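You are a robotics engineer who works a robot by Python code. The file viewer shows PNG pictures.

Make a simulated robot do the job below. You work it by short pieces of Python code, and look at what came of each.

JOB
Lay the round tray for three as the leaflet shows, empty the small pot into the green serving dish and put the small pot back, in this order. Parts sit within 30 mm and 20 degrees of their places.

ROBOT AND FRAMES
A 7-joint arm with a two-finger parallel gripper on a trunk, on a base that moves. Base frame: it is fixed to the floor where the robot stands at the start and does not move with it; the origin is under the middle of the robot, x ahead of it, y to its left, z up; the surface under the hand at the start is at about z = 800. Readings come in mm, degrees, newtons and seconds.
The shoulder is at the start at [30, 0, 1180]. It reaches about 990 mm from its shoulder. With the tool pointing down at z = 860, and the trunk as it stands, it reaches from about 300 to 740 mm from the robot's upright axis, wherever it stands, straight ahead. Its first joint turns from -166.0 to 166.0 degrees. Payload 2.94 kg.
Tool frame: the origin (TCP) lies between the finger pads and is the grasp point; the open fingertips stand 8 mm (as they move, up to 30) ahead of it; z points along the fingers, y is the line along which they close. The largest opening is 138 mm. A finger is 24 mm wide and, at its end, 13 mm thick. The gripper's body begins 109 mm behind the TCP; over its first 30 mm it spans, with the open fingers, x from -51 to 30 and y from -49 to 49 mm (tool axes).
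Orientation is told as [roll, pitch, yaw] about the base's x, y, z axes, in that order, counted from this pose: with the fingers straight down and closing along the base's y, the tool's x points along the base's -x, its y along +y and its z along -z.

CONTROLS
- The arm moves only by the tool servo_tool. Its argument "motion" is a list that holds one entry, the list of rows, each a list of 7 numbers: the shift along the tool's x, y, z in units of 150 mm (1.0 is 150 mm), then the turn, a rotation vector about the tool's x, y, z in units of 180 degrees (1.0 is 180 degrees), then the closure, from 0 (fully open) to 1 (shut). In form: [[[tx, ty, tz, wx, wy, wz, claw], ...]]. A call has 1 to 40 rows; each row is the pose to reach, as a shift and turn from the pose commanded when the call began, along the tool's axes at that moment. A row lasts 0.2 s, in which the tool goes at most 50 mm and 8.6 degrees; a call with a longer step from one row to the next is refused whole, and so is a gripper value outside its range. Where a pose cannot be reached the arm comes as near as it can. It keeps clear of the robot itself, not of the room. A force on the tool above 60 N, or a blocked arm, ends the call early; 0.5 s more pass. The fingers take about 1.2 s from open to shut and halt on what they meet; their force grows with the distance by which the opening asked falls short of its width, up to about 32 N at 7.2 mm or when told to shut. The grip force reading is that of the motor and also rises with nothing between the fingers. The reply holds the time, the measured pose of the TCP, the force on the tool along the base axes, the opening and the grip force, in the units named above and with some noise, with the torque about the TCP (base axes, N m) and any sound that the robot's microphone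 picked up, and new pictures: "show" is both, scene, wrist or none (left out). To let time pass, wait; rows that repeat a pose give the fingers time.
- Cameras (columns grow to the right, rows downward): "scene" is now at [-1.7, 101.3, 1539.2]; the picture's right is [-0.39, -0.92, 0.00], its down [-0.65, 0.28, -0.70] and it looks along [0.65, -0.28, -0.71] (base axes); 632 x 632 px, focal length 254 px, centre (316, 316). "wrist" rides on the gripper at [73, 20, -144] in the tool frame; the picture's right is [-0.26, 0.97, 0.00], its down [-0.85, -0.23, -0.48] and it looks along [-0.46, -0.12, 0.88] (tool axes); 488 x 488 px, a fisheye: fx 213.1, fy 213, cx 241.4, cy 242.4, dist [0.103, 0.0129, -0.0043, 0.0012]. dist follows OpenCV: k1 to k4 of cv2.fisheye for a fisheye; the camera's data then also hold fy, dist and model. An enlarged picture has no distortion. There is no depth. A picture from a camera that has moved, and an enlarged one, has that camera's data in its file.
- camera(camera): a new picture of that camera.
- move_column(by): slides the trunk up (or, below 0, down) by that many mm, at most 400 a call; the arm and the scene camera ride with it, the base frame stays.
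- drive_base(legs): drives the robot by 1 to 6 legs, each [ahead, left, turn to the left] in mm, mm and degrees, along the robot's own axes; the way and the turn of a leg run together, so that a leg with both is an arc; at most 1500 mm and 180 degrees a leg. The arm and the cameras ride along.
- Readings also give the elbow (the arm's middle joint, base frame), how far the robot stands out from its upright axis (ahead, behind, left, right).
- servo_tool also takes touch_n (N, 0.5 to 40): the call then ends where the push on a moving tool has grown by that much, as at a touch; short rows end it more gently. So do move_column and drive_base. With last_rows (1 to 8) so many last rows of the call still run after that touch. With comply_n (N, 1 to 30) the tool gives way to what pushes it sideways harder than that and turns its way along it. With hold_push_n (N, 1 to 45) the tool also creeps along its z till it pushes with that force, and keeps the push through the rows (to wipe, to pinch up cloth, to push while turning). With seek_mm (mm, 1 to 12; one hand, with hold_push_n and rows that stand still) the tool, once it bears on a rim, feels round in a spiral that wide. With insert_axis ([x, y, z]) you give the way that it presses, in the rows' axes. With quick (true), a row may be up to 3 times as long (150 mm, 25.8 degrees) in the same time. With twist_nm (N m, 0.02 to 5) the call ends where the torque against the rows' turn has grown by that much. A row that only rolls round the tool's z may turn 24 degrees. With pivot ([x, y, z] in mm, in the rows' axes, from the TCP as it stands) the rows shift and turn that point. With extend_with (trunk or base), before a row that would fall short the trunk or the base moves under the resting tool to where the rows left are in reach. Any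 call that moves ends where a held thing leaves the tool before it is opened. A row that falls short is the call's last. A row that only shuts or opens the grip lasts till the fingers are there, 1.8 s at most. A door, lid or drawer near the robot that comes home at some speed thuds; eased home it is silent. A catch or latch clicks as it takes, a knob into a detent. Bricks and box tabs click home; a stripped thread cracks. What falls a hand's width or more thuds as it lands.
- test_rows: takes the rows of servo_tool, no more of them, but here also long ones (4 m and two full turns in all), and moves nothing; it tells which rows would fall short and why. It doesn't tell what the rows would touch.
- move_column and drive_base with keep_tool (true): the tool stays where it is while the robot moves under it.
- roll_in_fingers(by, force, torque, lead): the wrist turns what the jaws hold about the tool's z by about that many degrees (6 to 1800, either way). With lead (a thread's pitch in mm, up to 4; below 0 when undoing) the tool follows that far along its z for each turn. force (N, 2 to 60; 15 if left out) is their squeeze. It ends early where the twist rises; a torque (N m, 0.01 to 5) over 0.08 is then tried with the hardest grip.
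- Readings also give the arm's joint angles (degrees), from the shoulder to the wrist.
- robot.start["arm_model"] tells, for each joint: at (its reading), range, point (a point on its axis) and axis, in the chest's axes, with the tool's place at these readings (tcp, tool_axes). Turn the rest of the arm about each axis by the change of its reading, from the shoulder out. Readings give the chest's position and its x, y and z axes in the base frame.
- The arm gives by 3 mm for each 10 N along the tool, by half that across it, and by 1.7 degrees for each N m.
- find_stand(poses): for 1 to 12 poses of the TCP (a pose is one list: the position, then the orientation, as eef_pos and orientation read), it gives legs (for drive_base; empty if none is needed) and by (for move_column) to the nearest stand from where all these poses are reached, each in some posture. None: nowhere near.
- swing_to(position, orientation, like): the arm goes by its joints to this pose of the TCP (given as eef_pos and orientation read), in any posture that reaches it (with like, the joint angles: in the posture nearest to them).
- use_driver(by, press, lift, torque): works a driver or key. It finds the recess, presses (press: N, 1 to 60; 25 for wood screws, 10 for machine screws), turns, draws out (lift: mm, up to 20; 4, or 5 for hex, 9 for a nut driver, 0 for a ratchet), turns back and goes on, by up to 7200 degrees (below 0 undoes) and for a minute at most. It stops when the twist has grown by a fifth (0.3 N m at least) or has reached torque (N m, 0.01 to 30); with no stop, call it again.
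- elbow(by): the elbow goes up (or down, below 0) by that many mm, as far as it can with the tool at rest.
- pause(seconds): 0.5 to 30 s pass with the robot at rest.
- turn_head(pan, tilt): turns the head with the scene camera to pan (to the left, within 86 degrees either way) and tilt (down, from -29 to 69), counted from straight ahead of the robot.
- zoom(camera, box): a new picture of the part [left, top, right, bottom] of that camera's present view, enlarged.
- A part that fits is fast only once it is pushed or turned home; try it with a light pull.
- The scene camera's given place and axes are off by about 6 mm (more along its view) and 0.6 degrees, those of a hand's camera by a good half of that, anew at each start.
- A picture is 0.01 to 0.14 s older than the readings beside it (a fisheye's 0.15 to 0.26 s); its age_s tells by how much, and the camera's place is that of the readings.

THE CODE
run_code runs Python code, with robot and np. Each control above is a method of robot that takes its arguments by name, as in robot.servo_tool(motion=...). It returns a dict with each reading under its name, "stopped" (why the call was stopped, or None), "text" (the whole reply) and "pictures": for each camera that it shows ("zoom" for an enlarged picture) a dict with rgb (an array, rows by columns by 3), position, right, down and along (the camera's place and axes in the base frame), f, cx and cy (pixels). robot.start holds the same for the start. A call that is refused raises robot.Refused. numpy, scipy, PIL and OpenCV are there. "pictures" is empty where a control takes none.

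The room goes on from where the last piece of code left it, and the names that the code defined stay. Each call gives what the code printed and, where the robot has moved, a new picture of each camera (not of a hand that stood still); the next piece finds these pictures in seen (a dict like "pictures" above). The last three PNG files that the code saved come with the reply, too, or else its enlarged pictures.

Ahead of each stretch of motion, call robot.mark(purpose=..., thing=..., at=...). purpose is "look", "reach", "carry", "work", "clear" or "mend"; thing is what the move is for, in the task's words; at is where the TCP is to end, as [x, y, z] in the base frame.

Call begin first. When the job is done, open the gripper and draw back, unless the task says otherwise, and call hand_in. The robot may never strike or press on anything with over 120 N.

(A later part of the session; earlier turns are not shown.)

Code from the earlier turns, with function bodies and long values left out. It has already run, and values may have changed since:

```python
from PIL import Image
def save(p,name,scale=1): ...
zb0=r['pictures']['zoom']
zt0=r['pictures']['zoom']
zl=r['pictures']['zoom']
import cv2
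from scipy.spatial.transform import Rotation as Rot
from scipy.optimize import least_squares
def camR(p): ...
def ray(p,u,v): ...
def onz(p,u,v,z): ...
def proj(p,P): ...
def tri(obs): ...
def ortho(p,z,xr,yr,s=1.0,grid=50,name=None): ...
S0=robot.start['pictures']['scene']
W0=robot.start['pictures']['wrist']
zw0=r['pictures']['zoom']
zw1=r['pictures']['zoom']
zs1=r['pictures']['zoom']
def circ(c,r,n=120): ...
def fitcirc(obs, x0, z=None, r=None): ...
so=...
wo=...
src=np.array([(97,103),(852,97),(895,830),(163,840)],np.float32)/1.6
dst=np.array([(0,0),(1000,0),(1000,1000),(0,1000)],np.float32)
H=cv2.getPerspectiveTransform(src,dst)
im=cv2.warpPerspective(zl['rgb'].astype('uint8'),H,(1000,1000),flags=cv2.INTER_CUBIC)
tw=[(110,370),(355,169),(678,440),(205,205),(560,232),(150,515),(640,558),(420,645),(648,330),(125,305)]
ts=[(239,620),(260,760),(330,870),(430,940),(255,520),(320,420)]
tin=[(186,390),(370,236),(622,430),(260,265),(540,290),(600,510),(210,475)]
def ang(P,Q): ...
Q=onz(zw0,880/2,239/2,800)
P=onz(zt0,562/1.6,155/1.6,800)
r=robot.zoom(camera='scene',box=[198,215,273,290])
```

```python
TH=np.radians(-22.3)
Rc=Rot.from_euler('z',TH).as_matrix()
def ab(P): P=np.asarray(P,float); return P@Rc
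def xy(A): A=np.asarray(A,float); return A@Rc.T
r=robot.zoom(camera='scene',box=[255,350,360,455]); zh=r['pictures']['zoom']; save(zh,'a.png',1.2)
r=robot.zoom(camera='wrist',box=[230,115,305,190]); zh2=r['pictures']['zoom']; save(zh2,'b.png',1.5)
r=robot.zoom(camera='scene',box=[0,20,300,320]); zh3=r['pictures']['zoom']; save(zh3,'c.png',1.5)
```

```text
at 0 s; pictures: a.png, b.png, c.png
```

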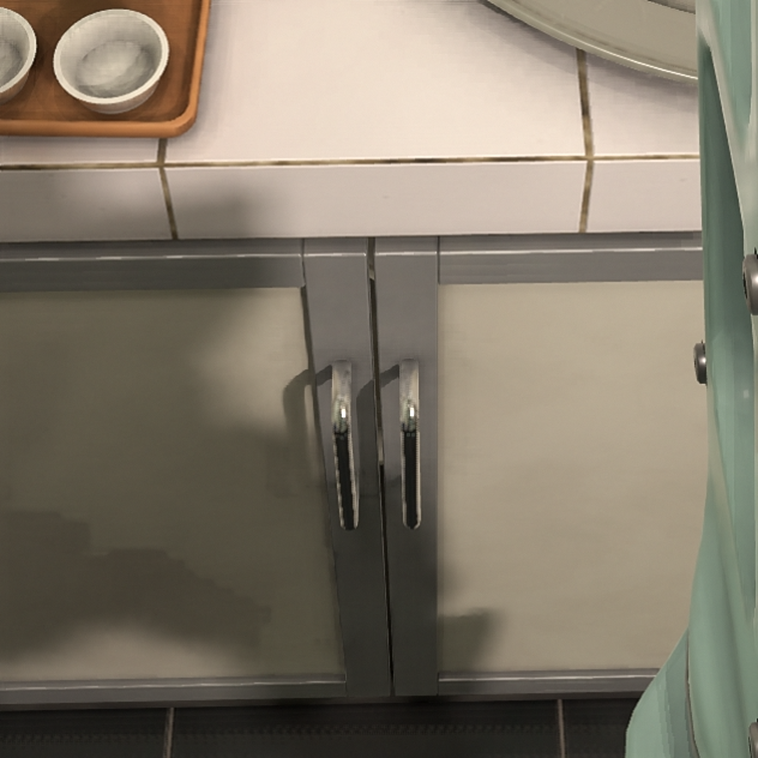

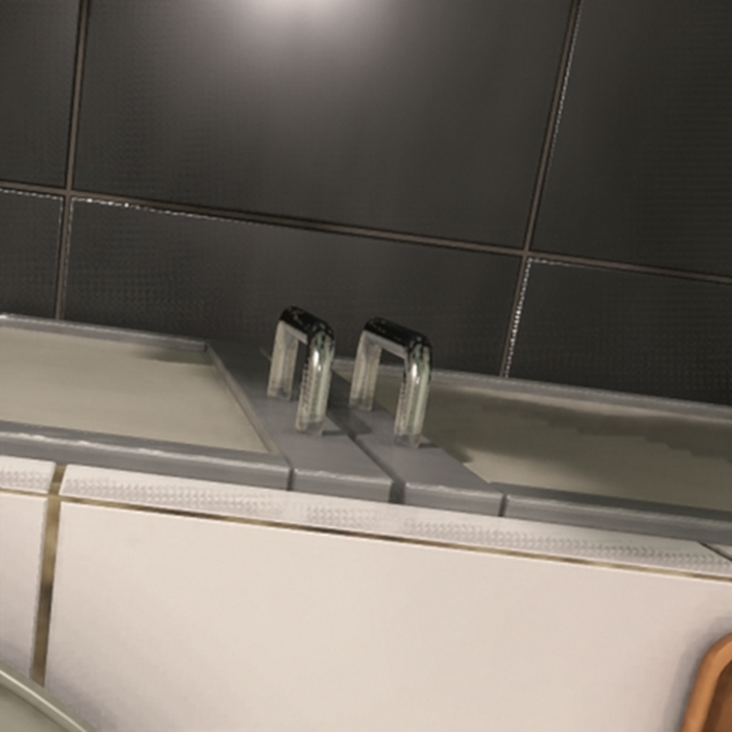

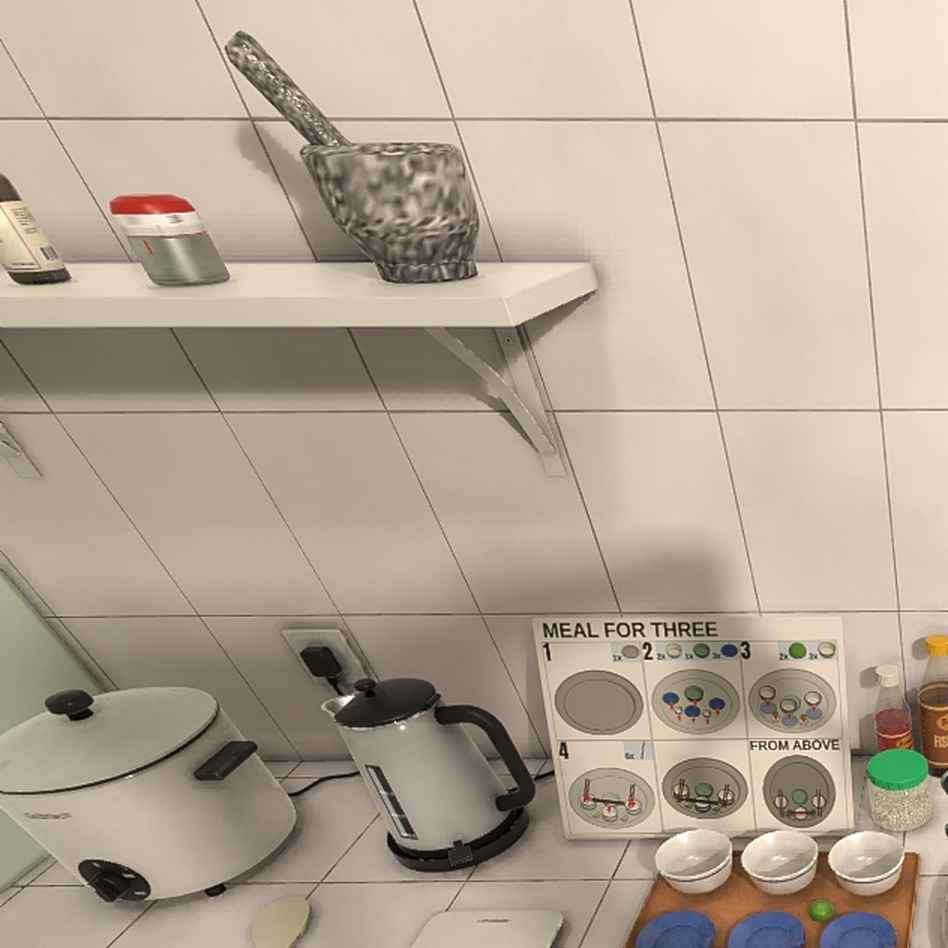

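```python
X,e=tri([(zh,343/1.2,425/1.2),(zh2,423/1.5,337/1.5)]);print('handle',ab(X),e)
X,e=tri([(zh,343/1.2,364/1.2),(zh2,408/1.5,445/1.5)]);print('handle root',ab(X),e)
X,e=tri([(zh,589/1.2,158/1.2),(zh2,55/1.5,497/1.5)]);print('edge',ab(X),e)
W=ab(onz(zh3,300/1.5,762/1.5,805));print('wall',W)
def ona(p,u,v,a):
    o=ab(p['position']);d=ab(ray(p,u,v));return o+d*(a-o[0])/d[0]
S=ona(zh3,592/1.5,263/1.5,W[0]);print('shelf back',S,'front',ab(onz(zh3,503/1.5,296/1.5,S[2])))
print('leaflet bottom',ab(onz(zh3,567/1.5,839/1.5,805)),ab(onz(zh3,852/1.5,833/1.5,805)))
for k,z in dict(B1=868,B2=868,B3=868,G=855,S1=825,S2=825,S3=825,C1=832,C2=832).items():
    c=onz(zb0,*(np.mean(so[k],0)/1.6),830)
    f,_=fitcirc([(zb0,1.6,so[k])],[c[0],c[1],830,50],z=z); s=str(ab(f[:3]).round(1))+str(f[3])
    if k in wo: f,_=fitcirc([(zw0,2,wo[k])],[c[0],c[1],830,50],z=z); s+='  wrist '+str(ab(f[:3]).round(1))+str(f[3])
    print(k,s)
print(ab([612,-365,818]))
```

```text
handle [379.29482691 137.35067594 627.63692653] [np.float64(1.203926567423899), np.float64(1.2039265674239177)]
handle root [414.60030604 138.9893012  623.93846298] [np.float64(2.0207476282835932), np.float64(2.020747628283589)]
edge [423.99625956  18.23158478 803.86894591] [np.float64(1.548644489792585), np.float64(1.5486444897926304)]
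wall [1104.20381042 1215.89269313  805.        ]
shelf back [1104.20381042  517.13054034 1432.17399305] front [ 866.08005327  514.84537937 1432.17399305]
leaflet bottom [894.72927671 707.02510985 805.        ] [901.88023869 292.96047212 805.        ]
B1 [782.4 477.3 868. ]49.1
B2 [778.4 365.  868. ]49.3  wrist [775.1 367.3 868. ]51.2
B3 [774.5 251.6 868. ]48.8  wrist [772.7 255.6 868. ]49.9
G [551.9 261.1 855. ]56.0  wrist [554.8 263.5 855. ]52.6
S1 [670.4 483.8 825. ]47.9
S2 [666.8 370.2 825. ]48.0  wrist [665.3 375.3 825. ]47.5
S3 [663.7 256.3 825. ]47.4  wrist [663.7 262.  825. ]47.6
C1 [467.7 300.2 832. ]27.0
C2 [464.8 238.1 832. ]26.9  wrist [465.8 242.  832. ]26.8
[ 704.72984588 -105.47437758  818.        ]
at 0 s; pictures: none, as the robot has not moved
```

```python
def leg(cur,tgt):
    # cur,tgt: x,y,heading(deg)
    th=np.radians(tgt[2]-cur[2]); d=Rot.from_euler('z',-cur[2],degrees=True).as_matrix()[:2,:2]@(np.array(tgt[:2])-np.array(cur[:2]))
    V=np.eye(2) if abs(th)<1e-6 else np.array([[np.sin(th),-(1-np.cos(th))],[1-np.cos(th),np.sin(th)]])/th
    v=np.linalg.solve(V,d); return [float(v[0]),float(v[1]),float(np.degrees(th))]
t=xy([85,190,0]); L=leg([0,0,0],[t[0],t[1],-22.3]); print(t,L)
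robot.mark(purpose='reach',thing='green serving dish',at=[float(v) for v in xy([498,62,1163])])
r=robot.drive_base(legs=[L]); print(r['text']); last=r
```

```text
[150.73949637 143.53607293   0.        ] [120.89907537943226, 171.05408064277847, -22.3]
time_s: 2.3
eef_pos: [477.2, -131.4, 1163.2]
orientation: [0.0, 0.0, -22.6]
force: [0.6, -0.1, -0.5]
ft_torque: [0.01, -0.03, 0.0]
width: 137.8
gripper_force: 0.1
joint angles: [-25.9, 7.4, -48.0, 106.9, 5.9, 68.2, -24.1]
elbow: [242.1, 110.4, 1533.4]
trunk travel left (down, up): [-400.0, 54.0]
robot x, y, heading: [147.9, 142.9, -22.7]
stands out: [464.0, 283.0, 283.0, 283.0]
chest position: [144.7, 144.7, 1180.1]
chest axes: [[0.9234, -0.3838, -0.0001], [0.3838, 0.9234, -0.0002], [0.0002, 0.0001, 1.0]]
head pan, tilt: [-23.3, 45.3]
at 2 s; pictures: scene, wrist
```

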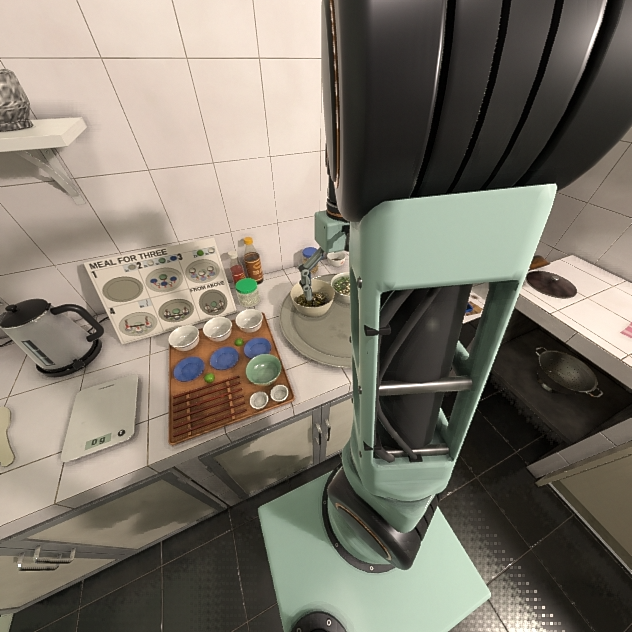

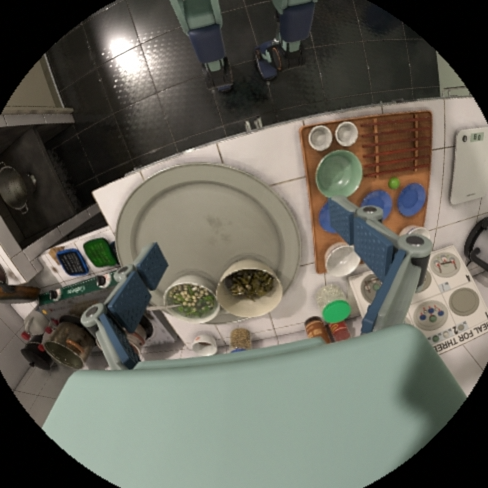

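```python
S1p=seen['scene'];W1p=seen['wrist']
zb1=robot.zoom(camera='scene',box=[160,303,302,445])['pictures']['zoom']; save(zb1,'a.png',2)
zw2=robot.zoom(camera='wrist',box=[292,100,452,260])['pictures']['zoom']; save(zw2,'b.png',2.5)
zt1=robot.zoom(camera='wrist',box=[105,150,315,360])['pictures']['zoom']; save(zt1,'c.png',2.5)
zs2=robot.zoom(camera='scene',box=[265,262,370,367])['pictures']['zoom']
zl1=robot.zoom(camera='scene',box=[190,282,235,327])['pictures']['zoom']
```

```text
at 2 s; pictures: a.png, b.png, c.png
```

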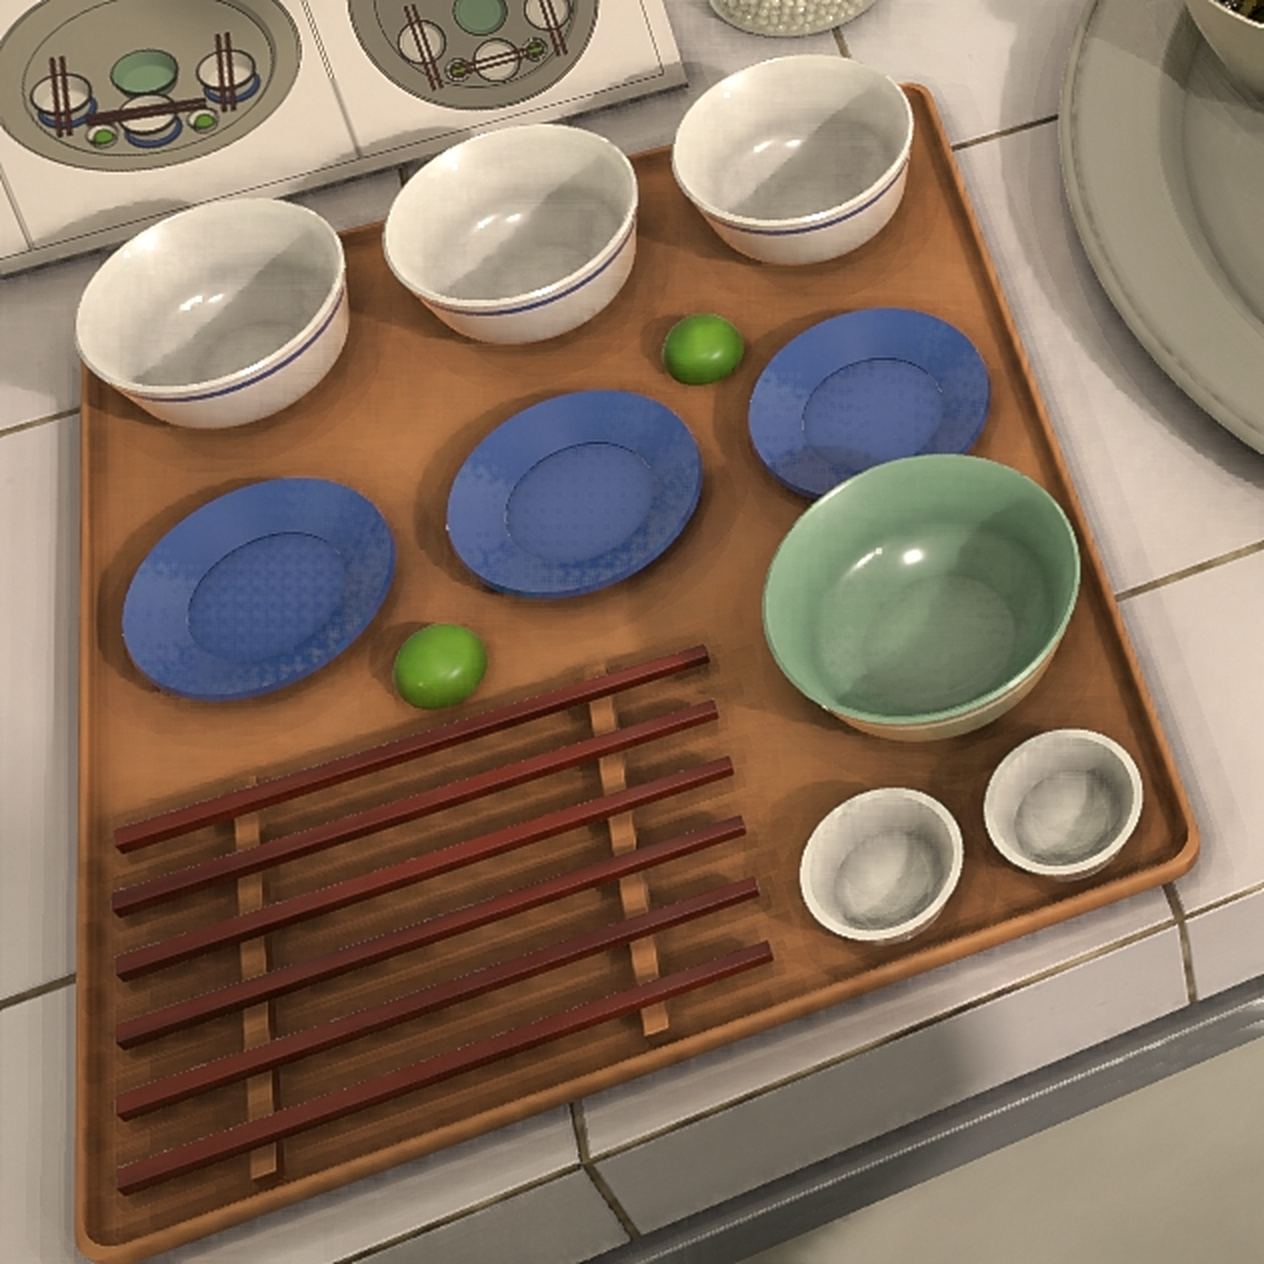

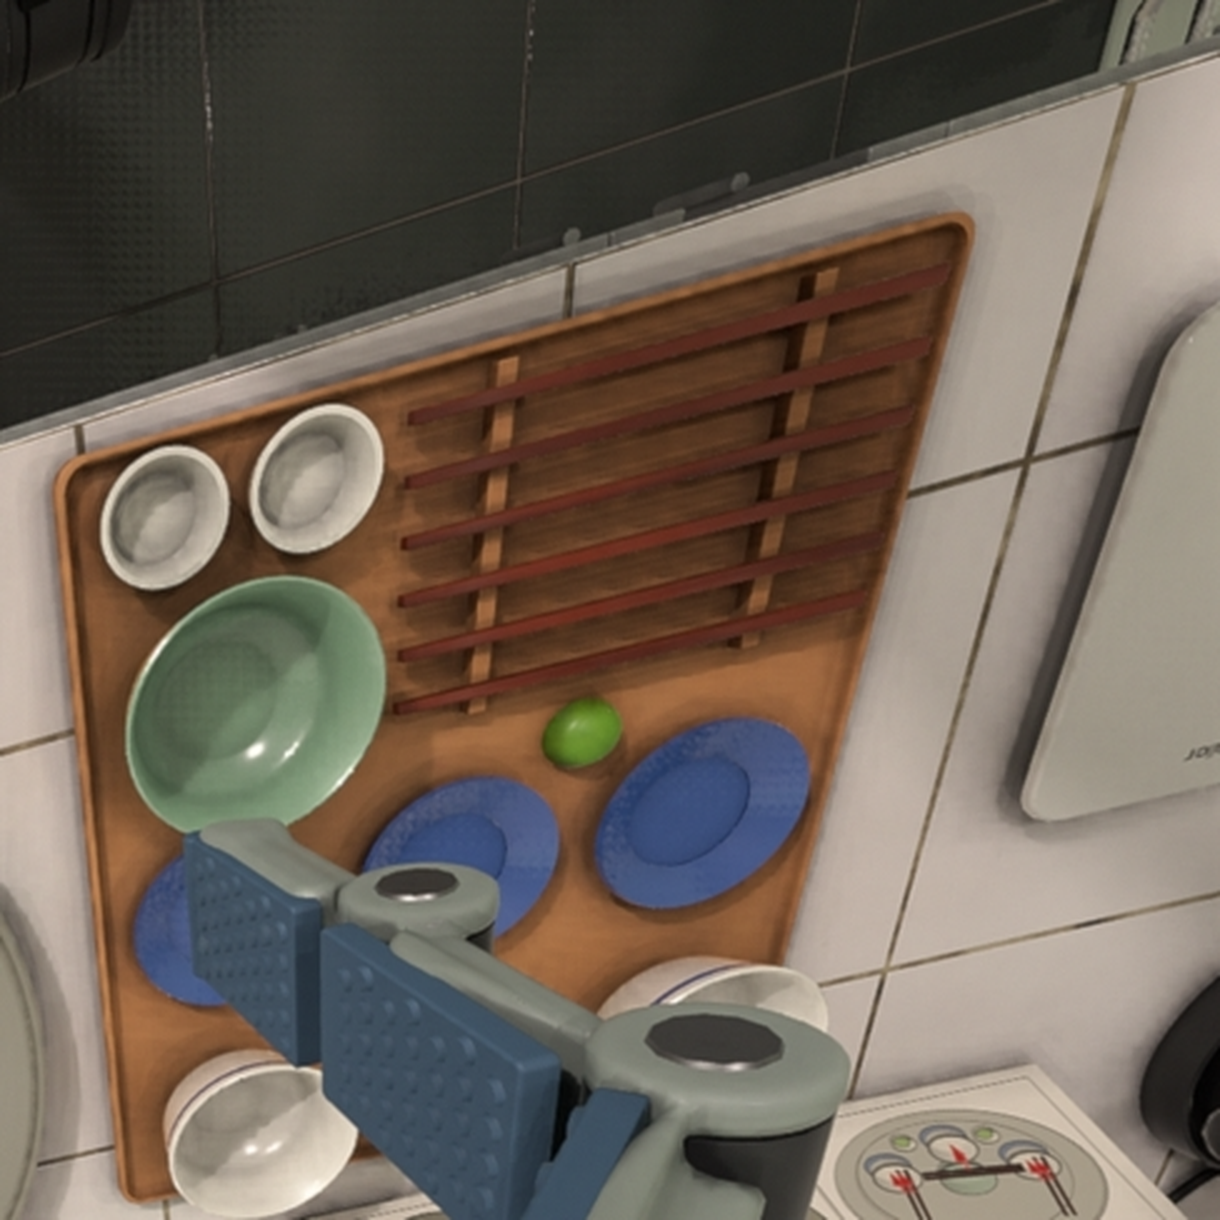

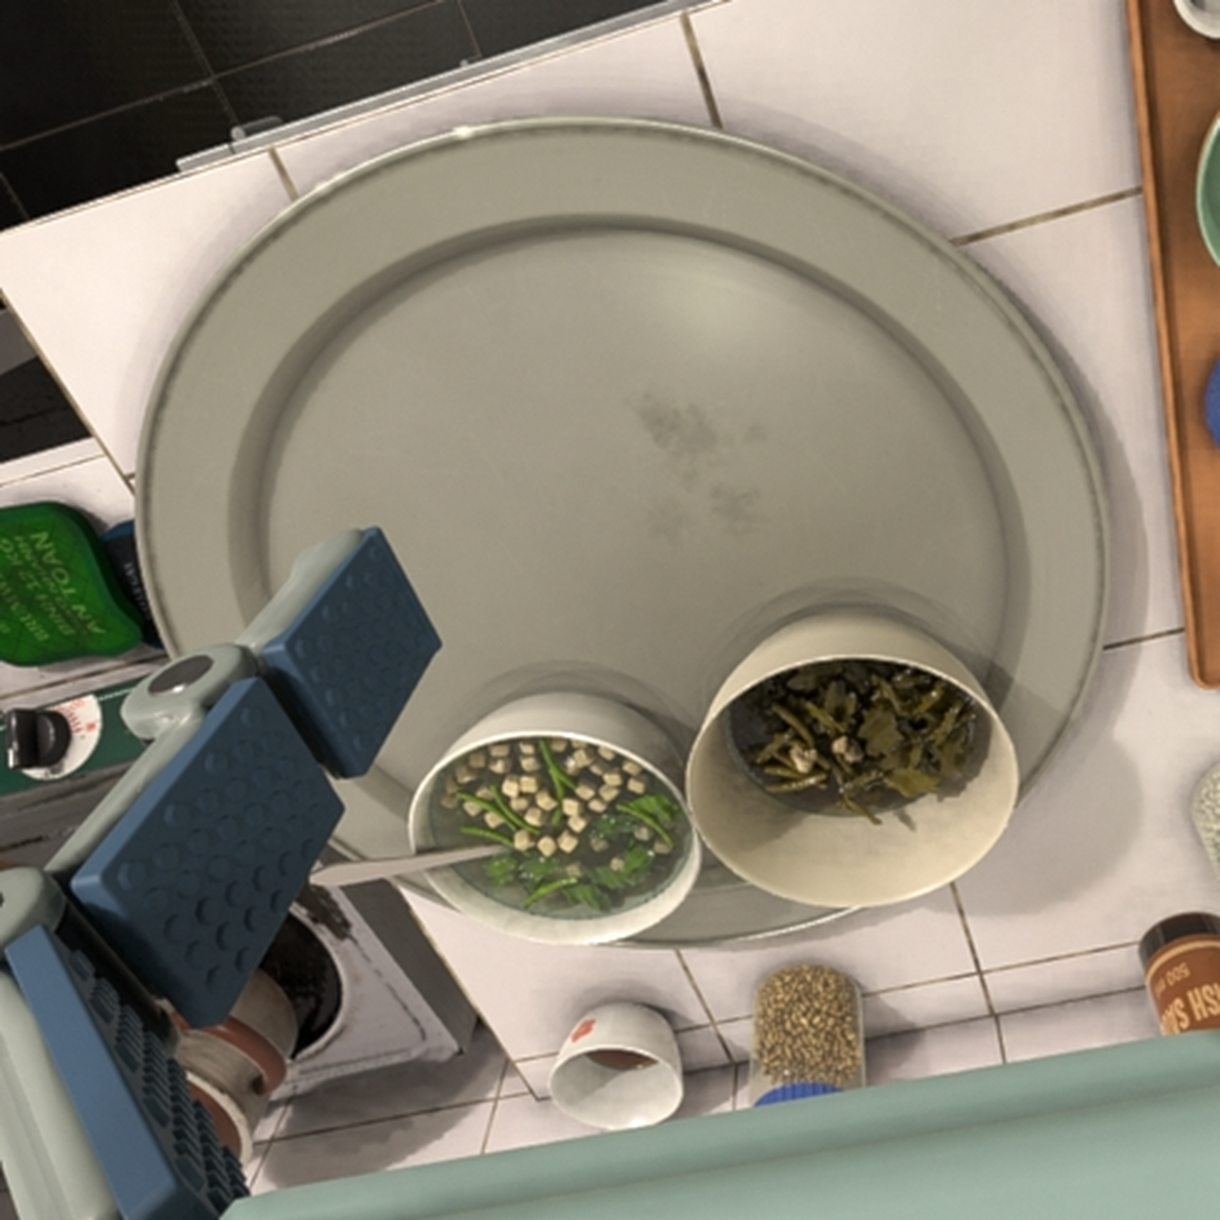

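```python
def tag(p,parent,cam): p['Rp']=camR(parent); p['cam']=cam; return p
for p in (zb0,zs1,zh,zh3,zl,S0): tag(p,S0,'scene')
for p in (zw0,zt0,zw1,zh2,W0): tag(p,W0,'wrist')
for p in (zb1,zs2,zl1,S1p): tag(p,S1p,'scene')
for p in (zw2,zt1,W1p): tag(p,W1p,'wrist')
CAL={'scene':np.zeros(6),'wrist':np.zeros(6)}
def cor(p,cal=None):
    c=(cal or CAL)[p['cam']]; Rp=p['Rp']; R=Rp@Rot.from_rotvec(np.radians(c[3:])).as_matrix()@Rp.T@camR(p)
    q=dict(p); q['position']=np.array(p['position'])+Rp@c[:3]; q['right'],q['down'],q['along']=R.T; return q
PTS={'j1':[(zb0,1.6,(835,875)),(zw0,2,(236,160)),(zb1,2,(1180,921)),(zw2,2.5,(79,425)),(zh,1.2,(161,165))],
'j2':[(zb0,1.6,(371,884)),(zw0,2,(568,203)),(zb1,2,(584,1163)),(zw2,2.5,(572,263))],
'j0':[(zh,1.2,(589,158)),(zh2,1.5,(55,497)),(zt0,1.6,(562,155)),(zt1,2.5,(685,15))],
'j3':[(zt0,1.6,(300,135)),(zt1,2.5,(271,148))],
'L1':[(zb1,2,(440,666)),(zw2,2.5,(582,733)),(zb0,1.6,(428,530))],'L2':[(zb1,2,(703,349)),(zw0,2,(251,602)),(zb0,1.6,(698,375))],
'far':[(zs1,1.5,(493,205)),(zw1,2,(706,533)),(zt1,2.5,(981,973))]}
for i,(a,b,c) in enumerate(zip([(706,649),(714,704),(730,760),(742,819),(755,880),(768,944)],[(398,709),(401,657),(402,602),(405,545),(407,484),(411,418)],[(598,575),(586,614),(577,654),(565,695),(553,739),(541,784)])):
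    PTS['KR%d'%i]=[(zb1,2,a),(zw2,2.5,b),(zb0,1.6,c)]
for i,(a,b,c) in enumerate(zip([(115,834),(113,896),(117,960),(117,1030),(117,1101),(118,1176)],[(866,598),(880,541),(895,478),(912,413),(928,345),(948,272)],[(181,569),(161,607),(145,647),(125,688),(105,731),(85,776)])):
    PTS['KL%d'%i]=[(zb1,2,a),(zw2,2.5,b),(zb0,1.6,c)]
so1={'B1':[(77,325),(345,262),(255,198),(165,398)],'B2':[(383,242),(638,195),(540,124),(480,313)],'B3':[(671,163),(914,125),(812,55),(780,232)],'G':[(762,610),(1080,570),(940,454),(900,728)],
'S1':[(122,615),(396,555),(300,478),(210,698)],'S2':[(446,515),(703,475),(610,390),(545,598)],'S3':[(748,410),(990,390),(890,308)],'C1':[(800,875),(963,850),(890,788),(875,941)],'C2':[(984,808),(1142,797),(1068,729),(1060,876)]}
wo1={'G':[(125,722),(386,680),(285,576)],'C2':[(100,525),(230,505),(180,446),(155,589)],'C1':[(249,495),(384,462),(335,404),(300,553)],'S1':[(595,850),(810,775),(745,717),(660,908)],'S2':[(560,845),(500,776)],'B3':[(168,1148),(245,1216),(265,1063)]}
CIR={}
for k in so:
    CIR[k]=[(zb0,1.6,so[k]),(zb1,2,so1[k])]
    if k in wo: CIR[k].append((zw0,2,wo[k]))
    if k in wo1: CIR[k].append((zw2,2.5,wo1[k]))
CIR['T']=[(zt0,1.6,[(110,370),(355,169),(678,440),(420,645)]),(zs1,1.5,[(239,620)]),(zt1,2.5,[(135,510),(570,117),(1110,550),(690,949)]),(zb1,2,[(1059,125)])]
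CIR['Tin']=[(zt0,1.6,[(186,390),(370,236),(622,430)]),(zt1,2.5,[(268,520),(615,229),(1006,580)])]
CIR['Tstep']=[(zt0,1.6,[(164,380),(370,225),(634,430)]),(zt1,2.5,[(229,520),(600,212),(1029,580)])]
CIR['Big']=[(zs1,1.5,[(399,365),(560,266),(590,489)]),(zw1,2,[(479,305),(846,320),(640,189),(670,455)]),(zt1,2.5,[(686,785),(1019,785),(850,653),(850,907)])]
CIR['Soup']=[(zw1,2,[(477,300),(335,407)]),(zt1,2.5,[(409,828),(702,848),(540,730),(575,945)])]
def bundle(verbose=True):
    pk=list(PTS);ck=list(CIR)
    x0=list(CAL['scene'])+list(CAL['wrist'])
    for k in pk: x0+=list(tri([(cor(p),u/s,v/s) for p,s,(u,v) in PTS[k]])[0])
    for k in ck:
        p,s,pts=CIR[k][0]; c=onz(p,*(np.mean(pts,0)/s),830); x0+=list(fitcirc([(cor(p),s,pts) for p,s,pts in CIR[k]],[c[0],c[1],830,50 if k[0]!='T' else 230])[0])
    def res(x):
        cal={'scene':x[:6],'wrist':x[6:12]};cache={}
        def C(p):
            if id(p) not in cache: cache[id(p)]=cor(p,cal)
            return cache[id(p)]
        out=list(x[:6]/np.array([4,4,7,.5,.5,.5]))+list(x[6:12]/np.array([2.2,2.2,4,.28,.28,.28]));i=12
        for k in pk:
            X=x[i:i+3];i+=3
            for p,s,(u,v) in PTS[k]:
                q=C(p);out+=list(np.cross(X-q['position'],ray(q,u/s,v/s))/0.9)
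        for k in ck:
            c=x[i:i+4];i+=4
            for p,s,pts in CIR[k]:
                q=C(p)
                for u,v in pts:
                    P=onz(q,u/s,v/s,c[2]);out.append((np.hypot(P[0]-c[0],P[1]-c[1])-c[3])/0.9)
        return np.array(out)
    o=least_squares(res,np.array(x0),loss='soft_l1',x_scale='jac',max_nfev=30);x=o.x
    CAL['scene']=x[:6];CAL['wrist']=x[6:12];E={};i=12
    for k in pk: E[k]=ab(x[i:i+3]);i+=3
    for k in ck: E[k]=np.r_[ab(x[i:i+3]),x[i+3]];i+=4
    if verbose:
        print('rms',np.std(o.fun).round(2),'cal',x[:12].round(2))
        for k in E: print(k,E[k].round(1))
    return E
E=bundle()
```

```text
rms 0.94 cal [-0.54 -3.16  1.87 -0.22 -0.28 -0.27 -0.48  0.82  4.15  0.01  0.06  0.05]
j1 [424.7 218.7 801.3]
j2 [422.8 417.2 802.7]
j0 [426.2  20.5 800.9]
j3 [ 428.4 -177.6  805.2]
L1 [616.1 435.6 812.7]
L2 [725.8 318.6 812.1]
far [1069.9   25.8  795.9]
KR0 [577.8 343.9 822.7]
KR1 [555.  345.6 821.3]
KR2 [530.8 345.  822. ]
KR3 [507.5 345.9 821.7]
KR4 [483.8 346.5 821.3]
KR5 [459.5 346.9 822. ]
KL0 [583.3 542.1 824. ]
KL1 [560.5 543.9 823. ]
KL2 [535.7 542.7 824.3]
KL3 [511.9 543.6 824.2]
KL4 [488.3 544.3 823.8]
KL5 [464.2 544.6 824.2]
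B1 [786.8 487.  860.6  49.5]
B2 [786.9 374.3 857.3  50.5]
B3 [781.1 259.5 859.   50.1]
G [554.4 266.7 851.1  55.9]
S1 [671.5 490.7 820.6  47.9]
S2 [668.5 376.7 820.8  47.9]
S3 [666.5 262.7 820.6  47.5]
C1 [471.2 306.2 825.7  27.1]
C2 [469.  243.8 825.4  27. ]
T [ 705.4 -102.4  819.9  262.3]
Tin [702.8 -99.1 803.7 206.6]
Tstep [ 702.9 -100.4  817.9  218.2]
Big [798.5  -3.2 884.5  87.5]
Soup [ 810.8 -179.9  865.6   83. ]
at 2 s; pictures: none, as the robot has not moved
```

```python
R0=np.diag([-1.,1,-1])
def Rab(yaw=0,tilt=0,az=0):
    # tool orientation in base frame; yaw in counter axes; tilt leans the fingers out toward azimuth az (counter axes)
    ax=Rot.from_euler('z',az,degrees=True).apply([0,-1,0])
    return Rc@Rot.from_rotvec(np.radians(tilt)*ax).as_matrix()@Rot.from_euler('z',yaw,degrees=True).as_matrix()@R0
def Rmeas(r): return Rot.from_euler('xyz',r['orientation'],degrees=True).as_matrix()@R0
def eul(R): return Rot.from_matrix(R@R0.T).as_euler('xyz',degrees=True)
ST={'p':np.array(last['eef_pos'],float),'R':Rmeas(last),'c':0.0}
def claw(w): return float(np.clip(1-w/138.,0,1))
def WP(p,R=None,w=None,v=230,blend=0): return dict(p=xy(p),R=R,w=w,v=v,blend=blend)
def plan(wps,st=None,acc=520.,wmax=40.):
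    st=st or ST
    P=[st['p']]+[w['p'] for w in wps]; Rs=[st['R']]; cs=[st['c']]
    for w in wps: Rs.append(Rs[-1] if w['R'] is None else w['R']); cs.append(cs[-1] if w['w'] is None else claw(w['w']))
    n=len(wps); Ls=[max(np.linalg.norm(P[i+1]-P[i]),1e-6) for i in range(n)]
    rv=[Rot.from_matrix(Rs[i].T@Rs[i+1]).as_rotvec() for i in range(n)]
    b=[0]+[min(wps[i]['blend'],Ls[i]*(0.5 if i>0 and wps[i-1]['blend'] else 0.95),Ls[i+1]*(0.5 if wps[i+1]['blend'] and i+1<n-1 else 0.95)) for i in range(n-1)]+[0]
    pts=[];us=[]
    for i in range(n):
        u0=b[i]/Ls[i];u1=1-b[i+1]/Ls[i]
        for u in np.linspace(u0,u1,max(3,int(Ls[i]*(u1-u0))+2,int(np.degrees(np.linalg.norm(rv[i]))*4)))[:-1]: pts.append(P[i]+u*(P[i+1]-P[i]));us.append(i+u)
        if i<n-1 and b[i+1]>0:
            A=P[i]+u1*(P[i+1]-P[i]);u2=b[i+1]/Ls[i+1];B=P[i+1]+u2*(P[i+2]-P[i+1])
            for t in np.linspace(0,1,int(2*b[i+1])+4)[:-1]:
                pts.append((1-t)**2*A+2*t*(1-t)*P[i+1]+t*t*B);us.append((1-t)**2*(i+u1)+2*t*(1-t)*(i+1)+t*t*(i+1+u2))
    pts.append(P[-1]);us.append(n);pts=np.array(pts);us=np.array(us)
    def Rat(u):
        i=min(int(u),n-1);return Rs[i]@Rot.from_rotvec(rv[i]*(u-i)).as_matrix()
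    seg=np.minimum(((us[1:]+us[:-1])/2).astype(int),n-1)
    dl=np.linalg.norm(np.diff(pts,axis=0),axis=1);da=np.degrees(np.linalg.norm(np.array(rv),axis=1))[seg]*np.diff(us)
    ds=np.maximum(np.maximum(dl,da*230/wmax),1e-6);vm=np.array([w['v'] for w in wps])[seg]
    v=np.r_[0,np.minimum(vm[1:],vm[:-1]),0].astype(float)
    for i in range(len(ds)): v[i+1]=min(v[i+1],np.sqrt(v[i]**2+2*acc*ds[i]))
    for i in range(len(ds)-1,-1,-1): v[i]=min(v[i],np.sqrt(v[i+1]**2+2*acc*ds[i]))
    T=np.r_[0,np.cumsum(ds/np.maximum((v[1:]+v[:-1])/2,1e-3))];N=max(1,int(np.ceil(T[-1]/0.2)))
    out=[]
    for t in np.linspace(0,T[-1],N+1)[1:]:
        u=np.interp(t,T,us);p=np.array([np.interp(t,T,pts[:,k]) for k in range(3)])
        out.append((p,Rat(u),cs[min(int(u-1e-9),n-1)+1]))
    return out
def torows(poses,st=None):
    st=st or ST
    return [[float(x) for x in np.r_[st['R'].T@(p-st['p'])/150,Rot.from_matrix(st['R'].T@R).as_rotvec()/np.pi,c]] for p,R,c in poses]
def brief(r):
    print('t',r['time_s'],'ab',ab(r['eef_pos']).round(1),'ori',np.round(np.array(r['orientation'])+[0,0,22.3],1),'F',r['force'],'T',r['ft_torque'],'w',r['width'],'g',r['gripper_force'],'q',np.round(r['joint angles']).astype(int).tolist(),'stop',r['stopped'])
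    known=('time_s','eef_pos','orientation','force:','ft_torque','width','gripper_force','joint angles','elbow','trunk travel','robot x','stands out','chest','head pan')
    for l in r['text'].split('\n'):
        if not l.startswith(known): print('   >',l)
def run(poses,**kw):
    global last
    while poses:
        ch,poses=poses[:40],poses[40:]
        r=robot.servo_tool(motion=[torows(ch)],**kw); last=r; brief(r)
        ST['p'],ST['R'],ST['c']=ch[-1]
        if r['stopped']:
            ST['p']=np.array(r['eef_pos'],float); break
        d=np.array(r['eef_pos'])-ST['p']
        if np.linalg.norm(d)>1.5: print('   dev',ab(d).round(1))
    return r
def go(wps,tail=None,**kw):
    ps=plan(wps)
    if tail is not None: ps.append((ps[-1][0],ps[-1][1],claw(tail)))
    return run(ps,**kw)
def test(wps):
    ps=plan(wps); r=robot.test_rows(motion=[torows(ps[::max(1,len(ps)//39+1)]+ps[-1:])]); print(len(ps),r['text'])
def mark(purpose,thing,p): robot.mark(purpose=purpose,thing=thing,at=[float(v) for v in xy(p)])
def look(cam):
    p=robot.camera(camera=cam)['pictures'][cam]; return tag(p,p,cam)
def zoomat(cam,A,half,name=None,s=2,par=None):
    par=par or look(cam); u,v=proj(cor(par),xy(A)); N=par['rgb'].shape[0]
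    l=int(np.clip(u-half,0,N-2*half));t=int(np.clip(v-half,0,N-2*half))
    z=robot.zoom(camera=cam,box=[l,t,l+2*half,t+2*half])['pictures']['zoom']; tag(z,par,cam)
    if name: save(z,name,s)
    return z
wps=[WP([554.4,266.7,925],Rab(0))]
test(wps)
mark('reach','green serving dish',[554.4,266.7,925])
r=go(wps)
```

```text
10 every row is in reach
t 4.8 ab [552.6 266.7 926. ] ori [-0.1  0.  -0.3] F [0.4, -0.1, -0.2] T [0.02, -0.03, -0.02] w 137.8 g 0.1 q [-34, 36, -30, 112, 28, 38, -13] stop None
   > joints allow a turn about the tool's z of: [210.0, -230.0]
   dev [-1.8  0.   1. ]
at 5 s; pictures: scene, wrist
```

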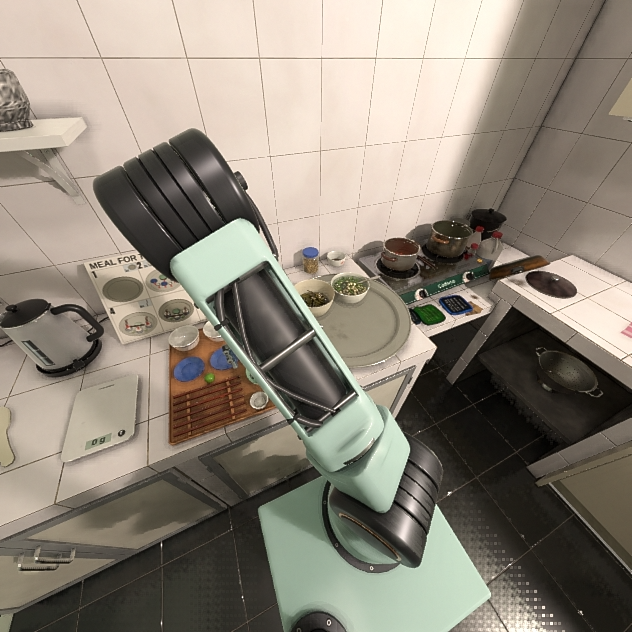

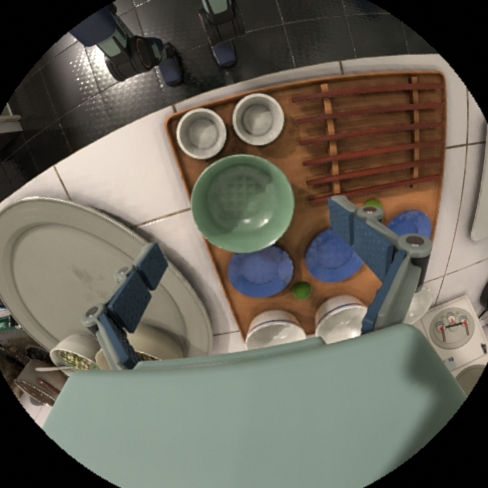

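```python
W2p=look('wrist');S2p=look('scene')
def zbox(cam,box,par,name=None,s=2):
    z=tag(robot.zoom(camera=cam,box=box)['pictures']['zoom'],par,cam)
    if name: save(z,name,s)
    return z
zw3=zbox('wrist',[160,80,380,300],W2p,'a.png',2.5)
zw4=zbox('wrist',[280,55,460,235],W2p,'b.png',2.5)
zp0=zbox('scene',[365,205,480,320],S2p,'c.png',2)
zs3=zbox('scene',[315,262,425,372],S2p)
print(robot.camera(camera='wrist')['text'])
```

```text
taken
at 5 s; pictures: a.png, b.png, c.png
```

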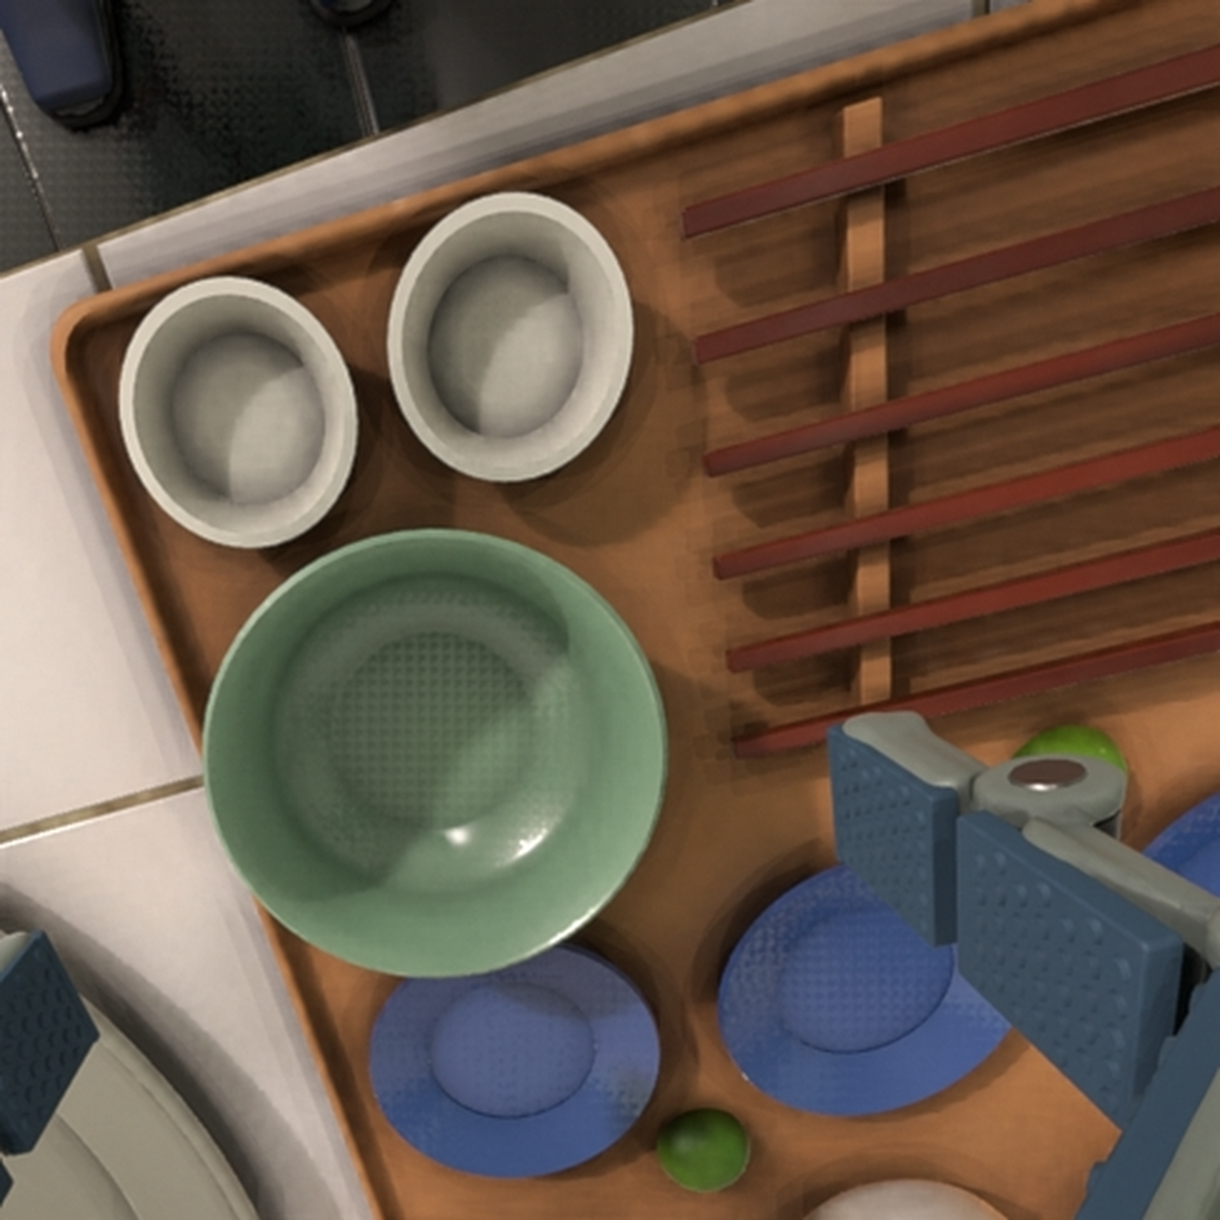

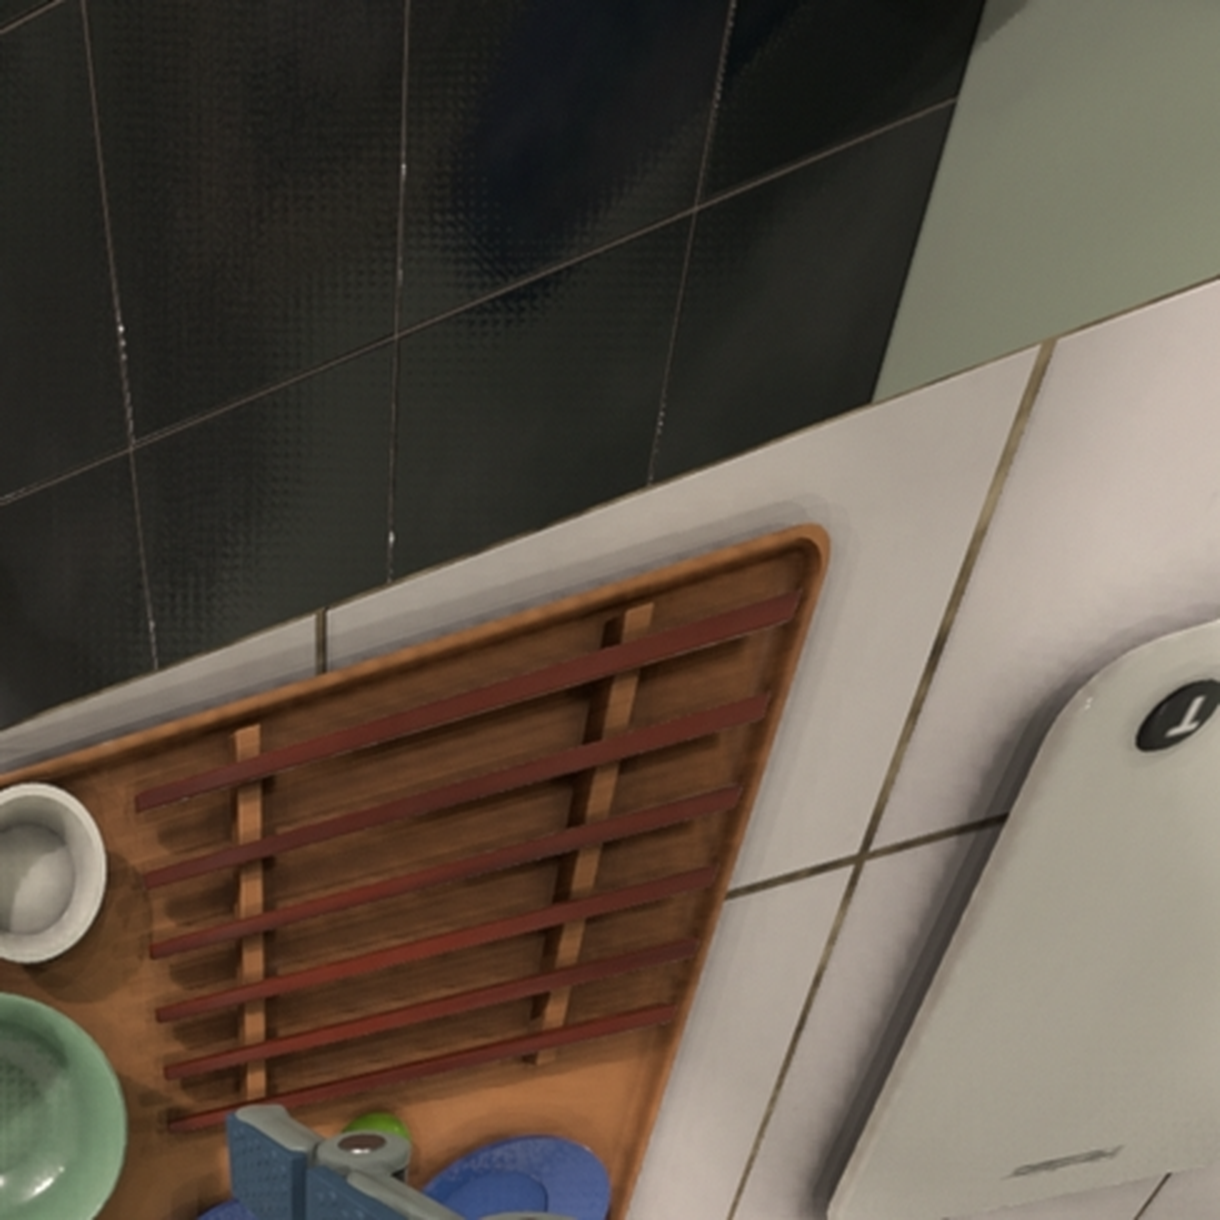

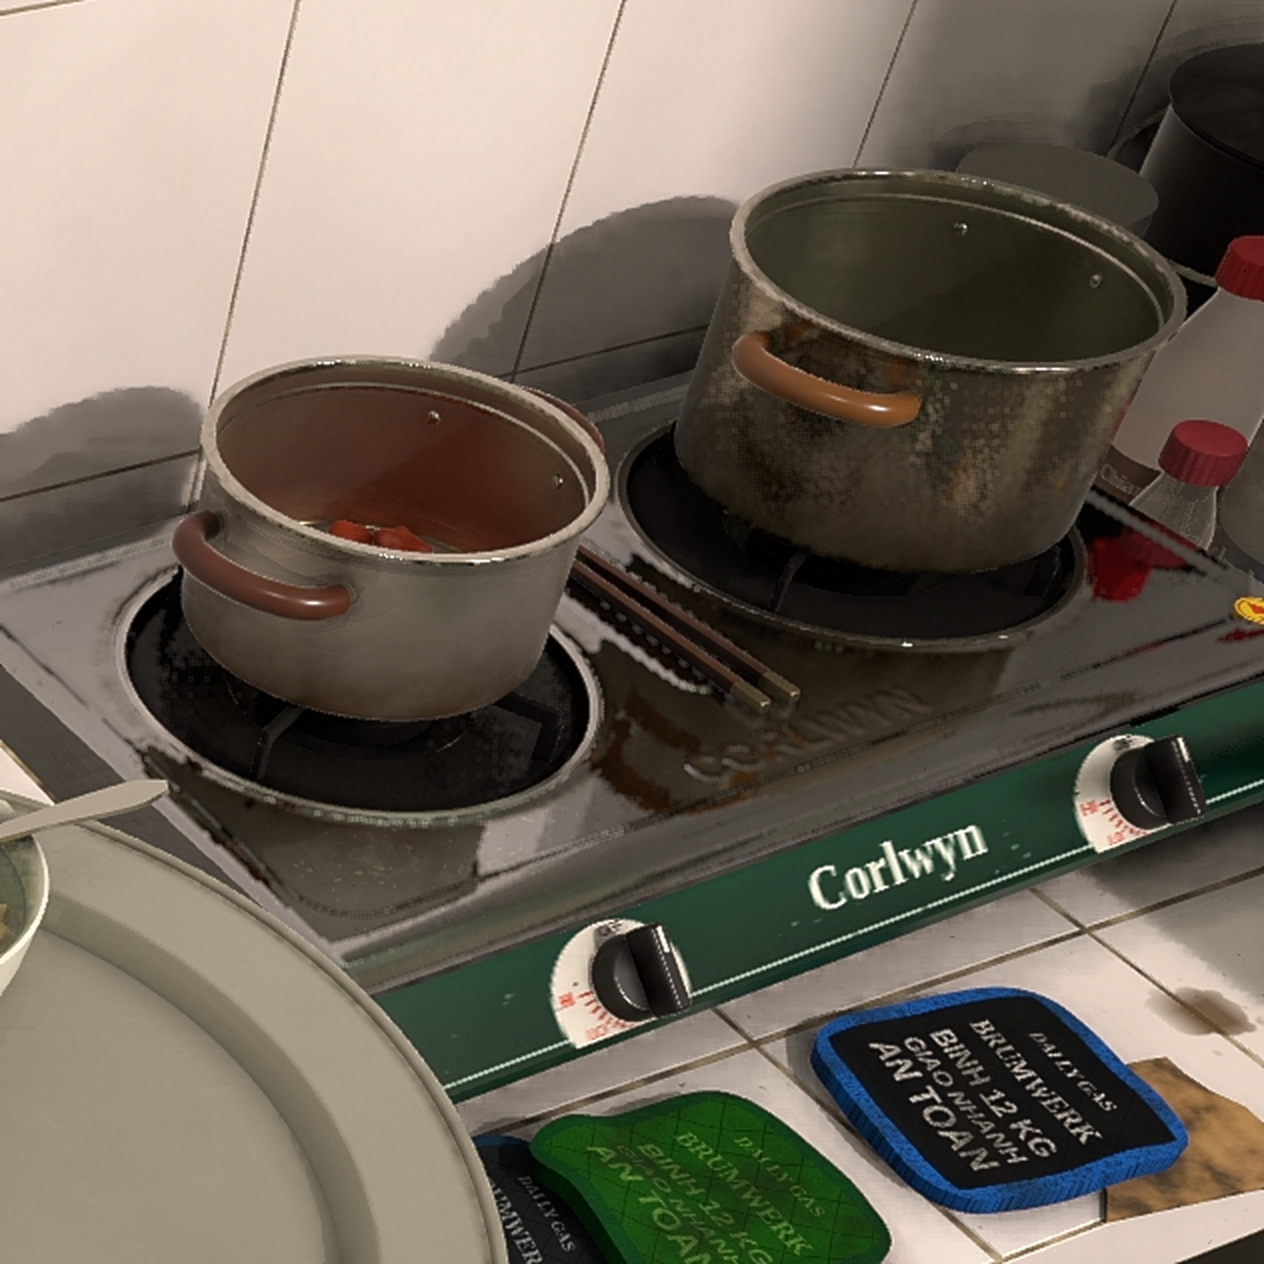

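```python
PTS['j1'].append((zw3,2.5,(88,246))); PTS['j2'].append((zw4,2.5,(321,609))); PTS['L2'].append((zw3,2.5,(703,1150)))
for i,q in enumerate([(738,747),(730,660),(716,568),(707,464),(697,351),(685,221)]): PTS['KR%d'%i].append((zw3,2.5,q))
for i,q in enumerate([(674,1011),(694,947),(713,874),(740,793),(769,702),(798,603)]): PTS['KL%d'%i].append((zw4,2.5,q))
CIR['G'].append((zw3,2.5,[(203,755),(668,750),(435,528),(435,978)]))
CIR['C1'].append((zw3,2.5,[(387,340),(634,330),(515,192),(503,482)]))
CIR['C2'].append((zw3,2.5,[(118,405),(358,418),(228,276),(248,548)]))
CIR['S3'].append((zw3,2.5,[(368,1062),(661,1052),(520,1178)]))
CIR['S2'].append((zw3,2.5,[(718,1000),(855,1115)]))
PTS['j4']=[(zw4,2.5,(861,856)),(zw2,2.5,(1025,461))]
E=bundle()
def tooly(p,u,v,y,r):
    q=cor(p);R=Rmeas(r);o=R.T@(q['position']-np.array(r['eef_pos']));d=R.T@ray(q,u,v);return (o+d*(y-o[1])/d[1]).round(1)
print(tooly(zw3,829/2.5,728/2.5,69,last),tooly(zw3,836/2.5,858/2.5,69,last),tooly(zw3,42/2.5,932/2.5,-69,last),tooly(zw3,99/2.5,1035/2.5,-69,last))
zf1=zbox('wrist',[315,180,395,260],W2p,'a.png',2);zf2=zbox('wrist',[105,230,185,310],W2p,'b.png',2)
```

```text
rms 0.87 cal [-6.46 -3.66  1.83 -0.19  0.12  0.09  1.19  0.79  4.55 -0.07 -0.21  0.55]
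j1 [427.8 220.2 799.7]
j2 [427.7 419.2 801. ]
j0 [426.9  21.6 800.3]
j3 [ 427.2 -177.1  803.6]
L1 [621.4 435.6 811.5]
L2 [730.1 317.2 811.3]
far [1074.1   20.4  793.9]
KR0 [581.9 344.3 821.7]
KR1 [558.7 345.9 820.7]
KR2 [534.8 345.6 821.1]
KR3 [511.3 346.6 821. ]
KR4 [487.8 347.6 820.2]
KR5 [463.7 348.4 820.8]
KL0 [589.7 542.9 822.2]
KL1 [566.8 544.7 821.3]
KL2 [542.1 543.9 822.3]
KL3 [518.2 545.  822.4]
KL4 [494.4 545.8 822.4]
KL5 [470.7 546.7 822.1]
j4 [555.4 616.1 802.6]
B1 [792.6 485.4 859.8  49.6]
B2 [791.9 372.6 856.3  50.6]
B3 [785.1 257.6 858.1  50.3]
G [557.9 266.9 850.2  56. ]
S1 [677.5 490.4 819.4  48. ]
S2 [673.4 376.1 819.7  48. ]
S3 [670.1 261.8 819.9  47.6]
C1 [475.2 307.5 824.2  27.2]
C2 [472.1 244.8 824.3  27.1]
T [ 705.7 -104.5  818.6  263. ]
Tin [ 703.2 -101.2  802.2  207.2]
Tstep [ 703.1 -102.4  816.6  218.8]
Big [799.5  -5.8 884.2  87.7]
Soup [ 810.7 -183.3  864.6   83.3]
[ 9.4 69.   6.2] [-15.   69.    7.8] [ 10. -69.   6.] [-13.3 -69.    6.2]
at 5 s; pictures: a.png, b.png
```

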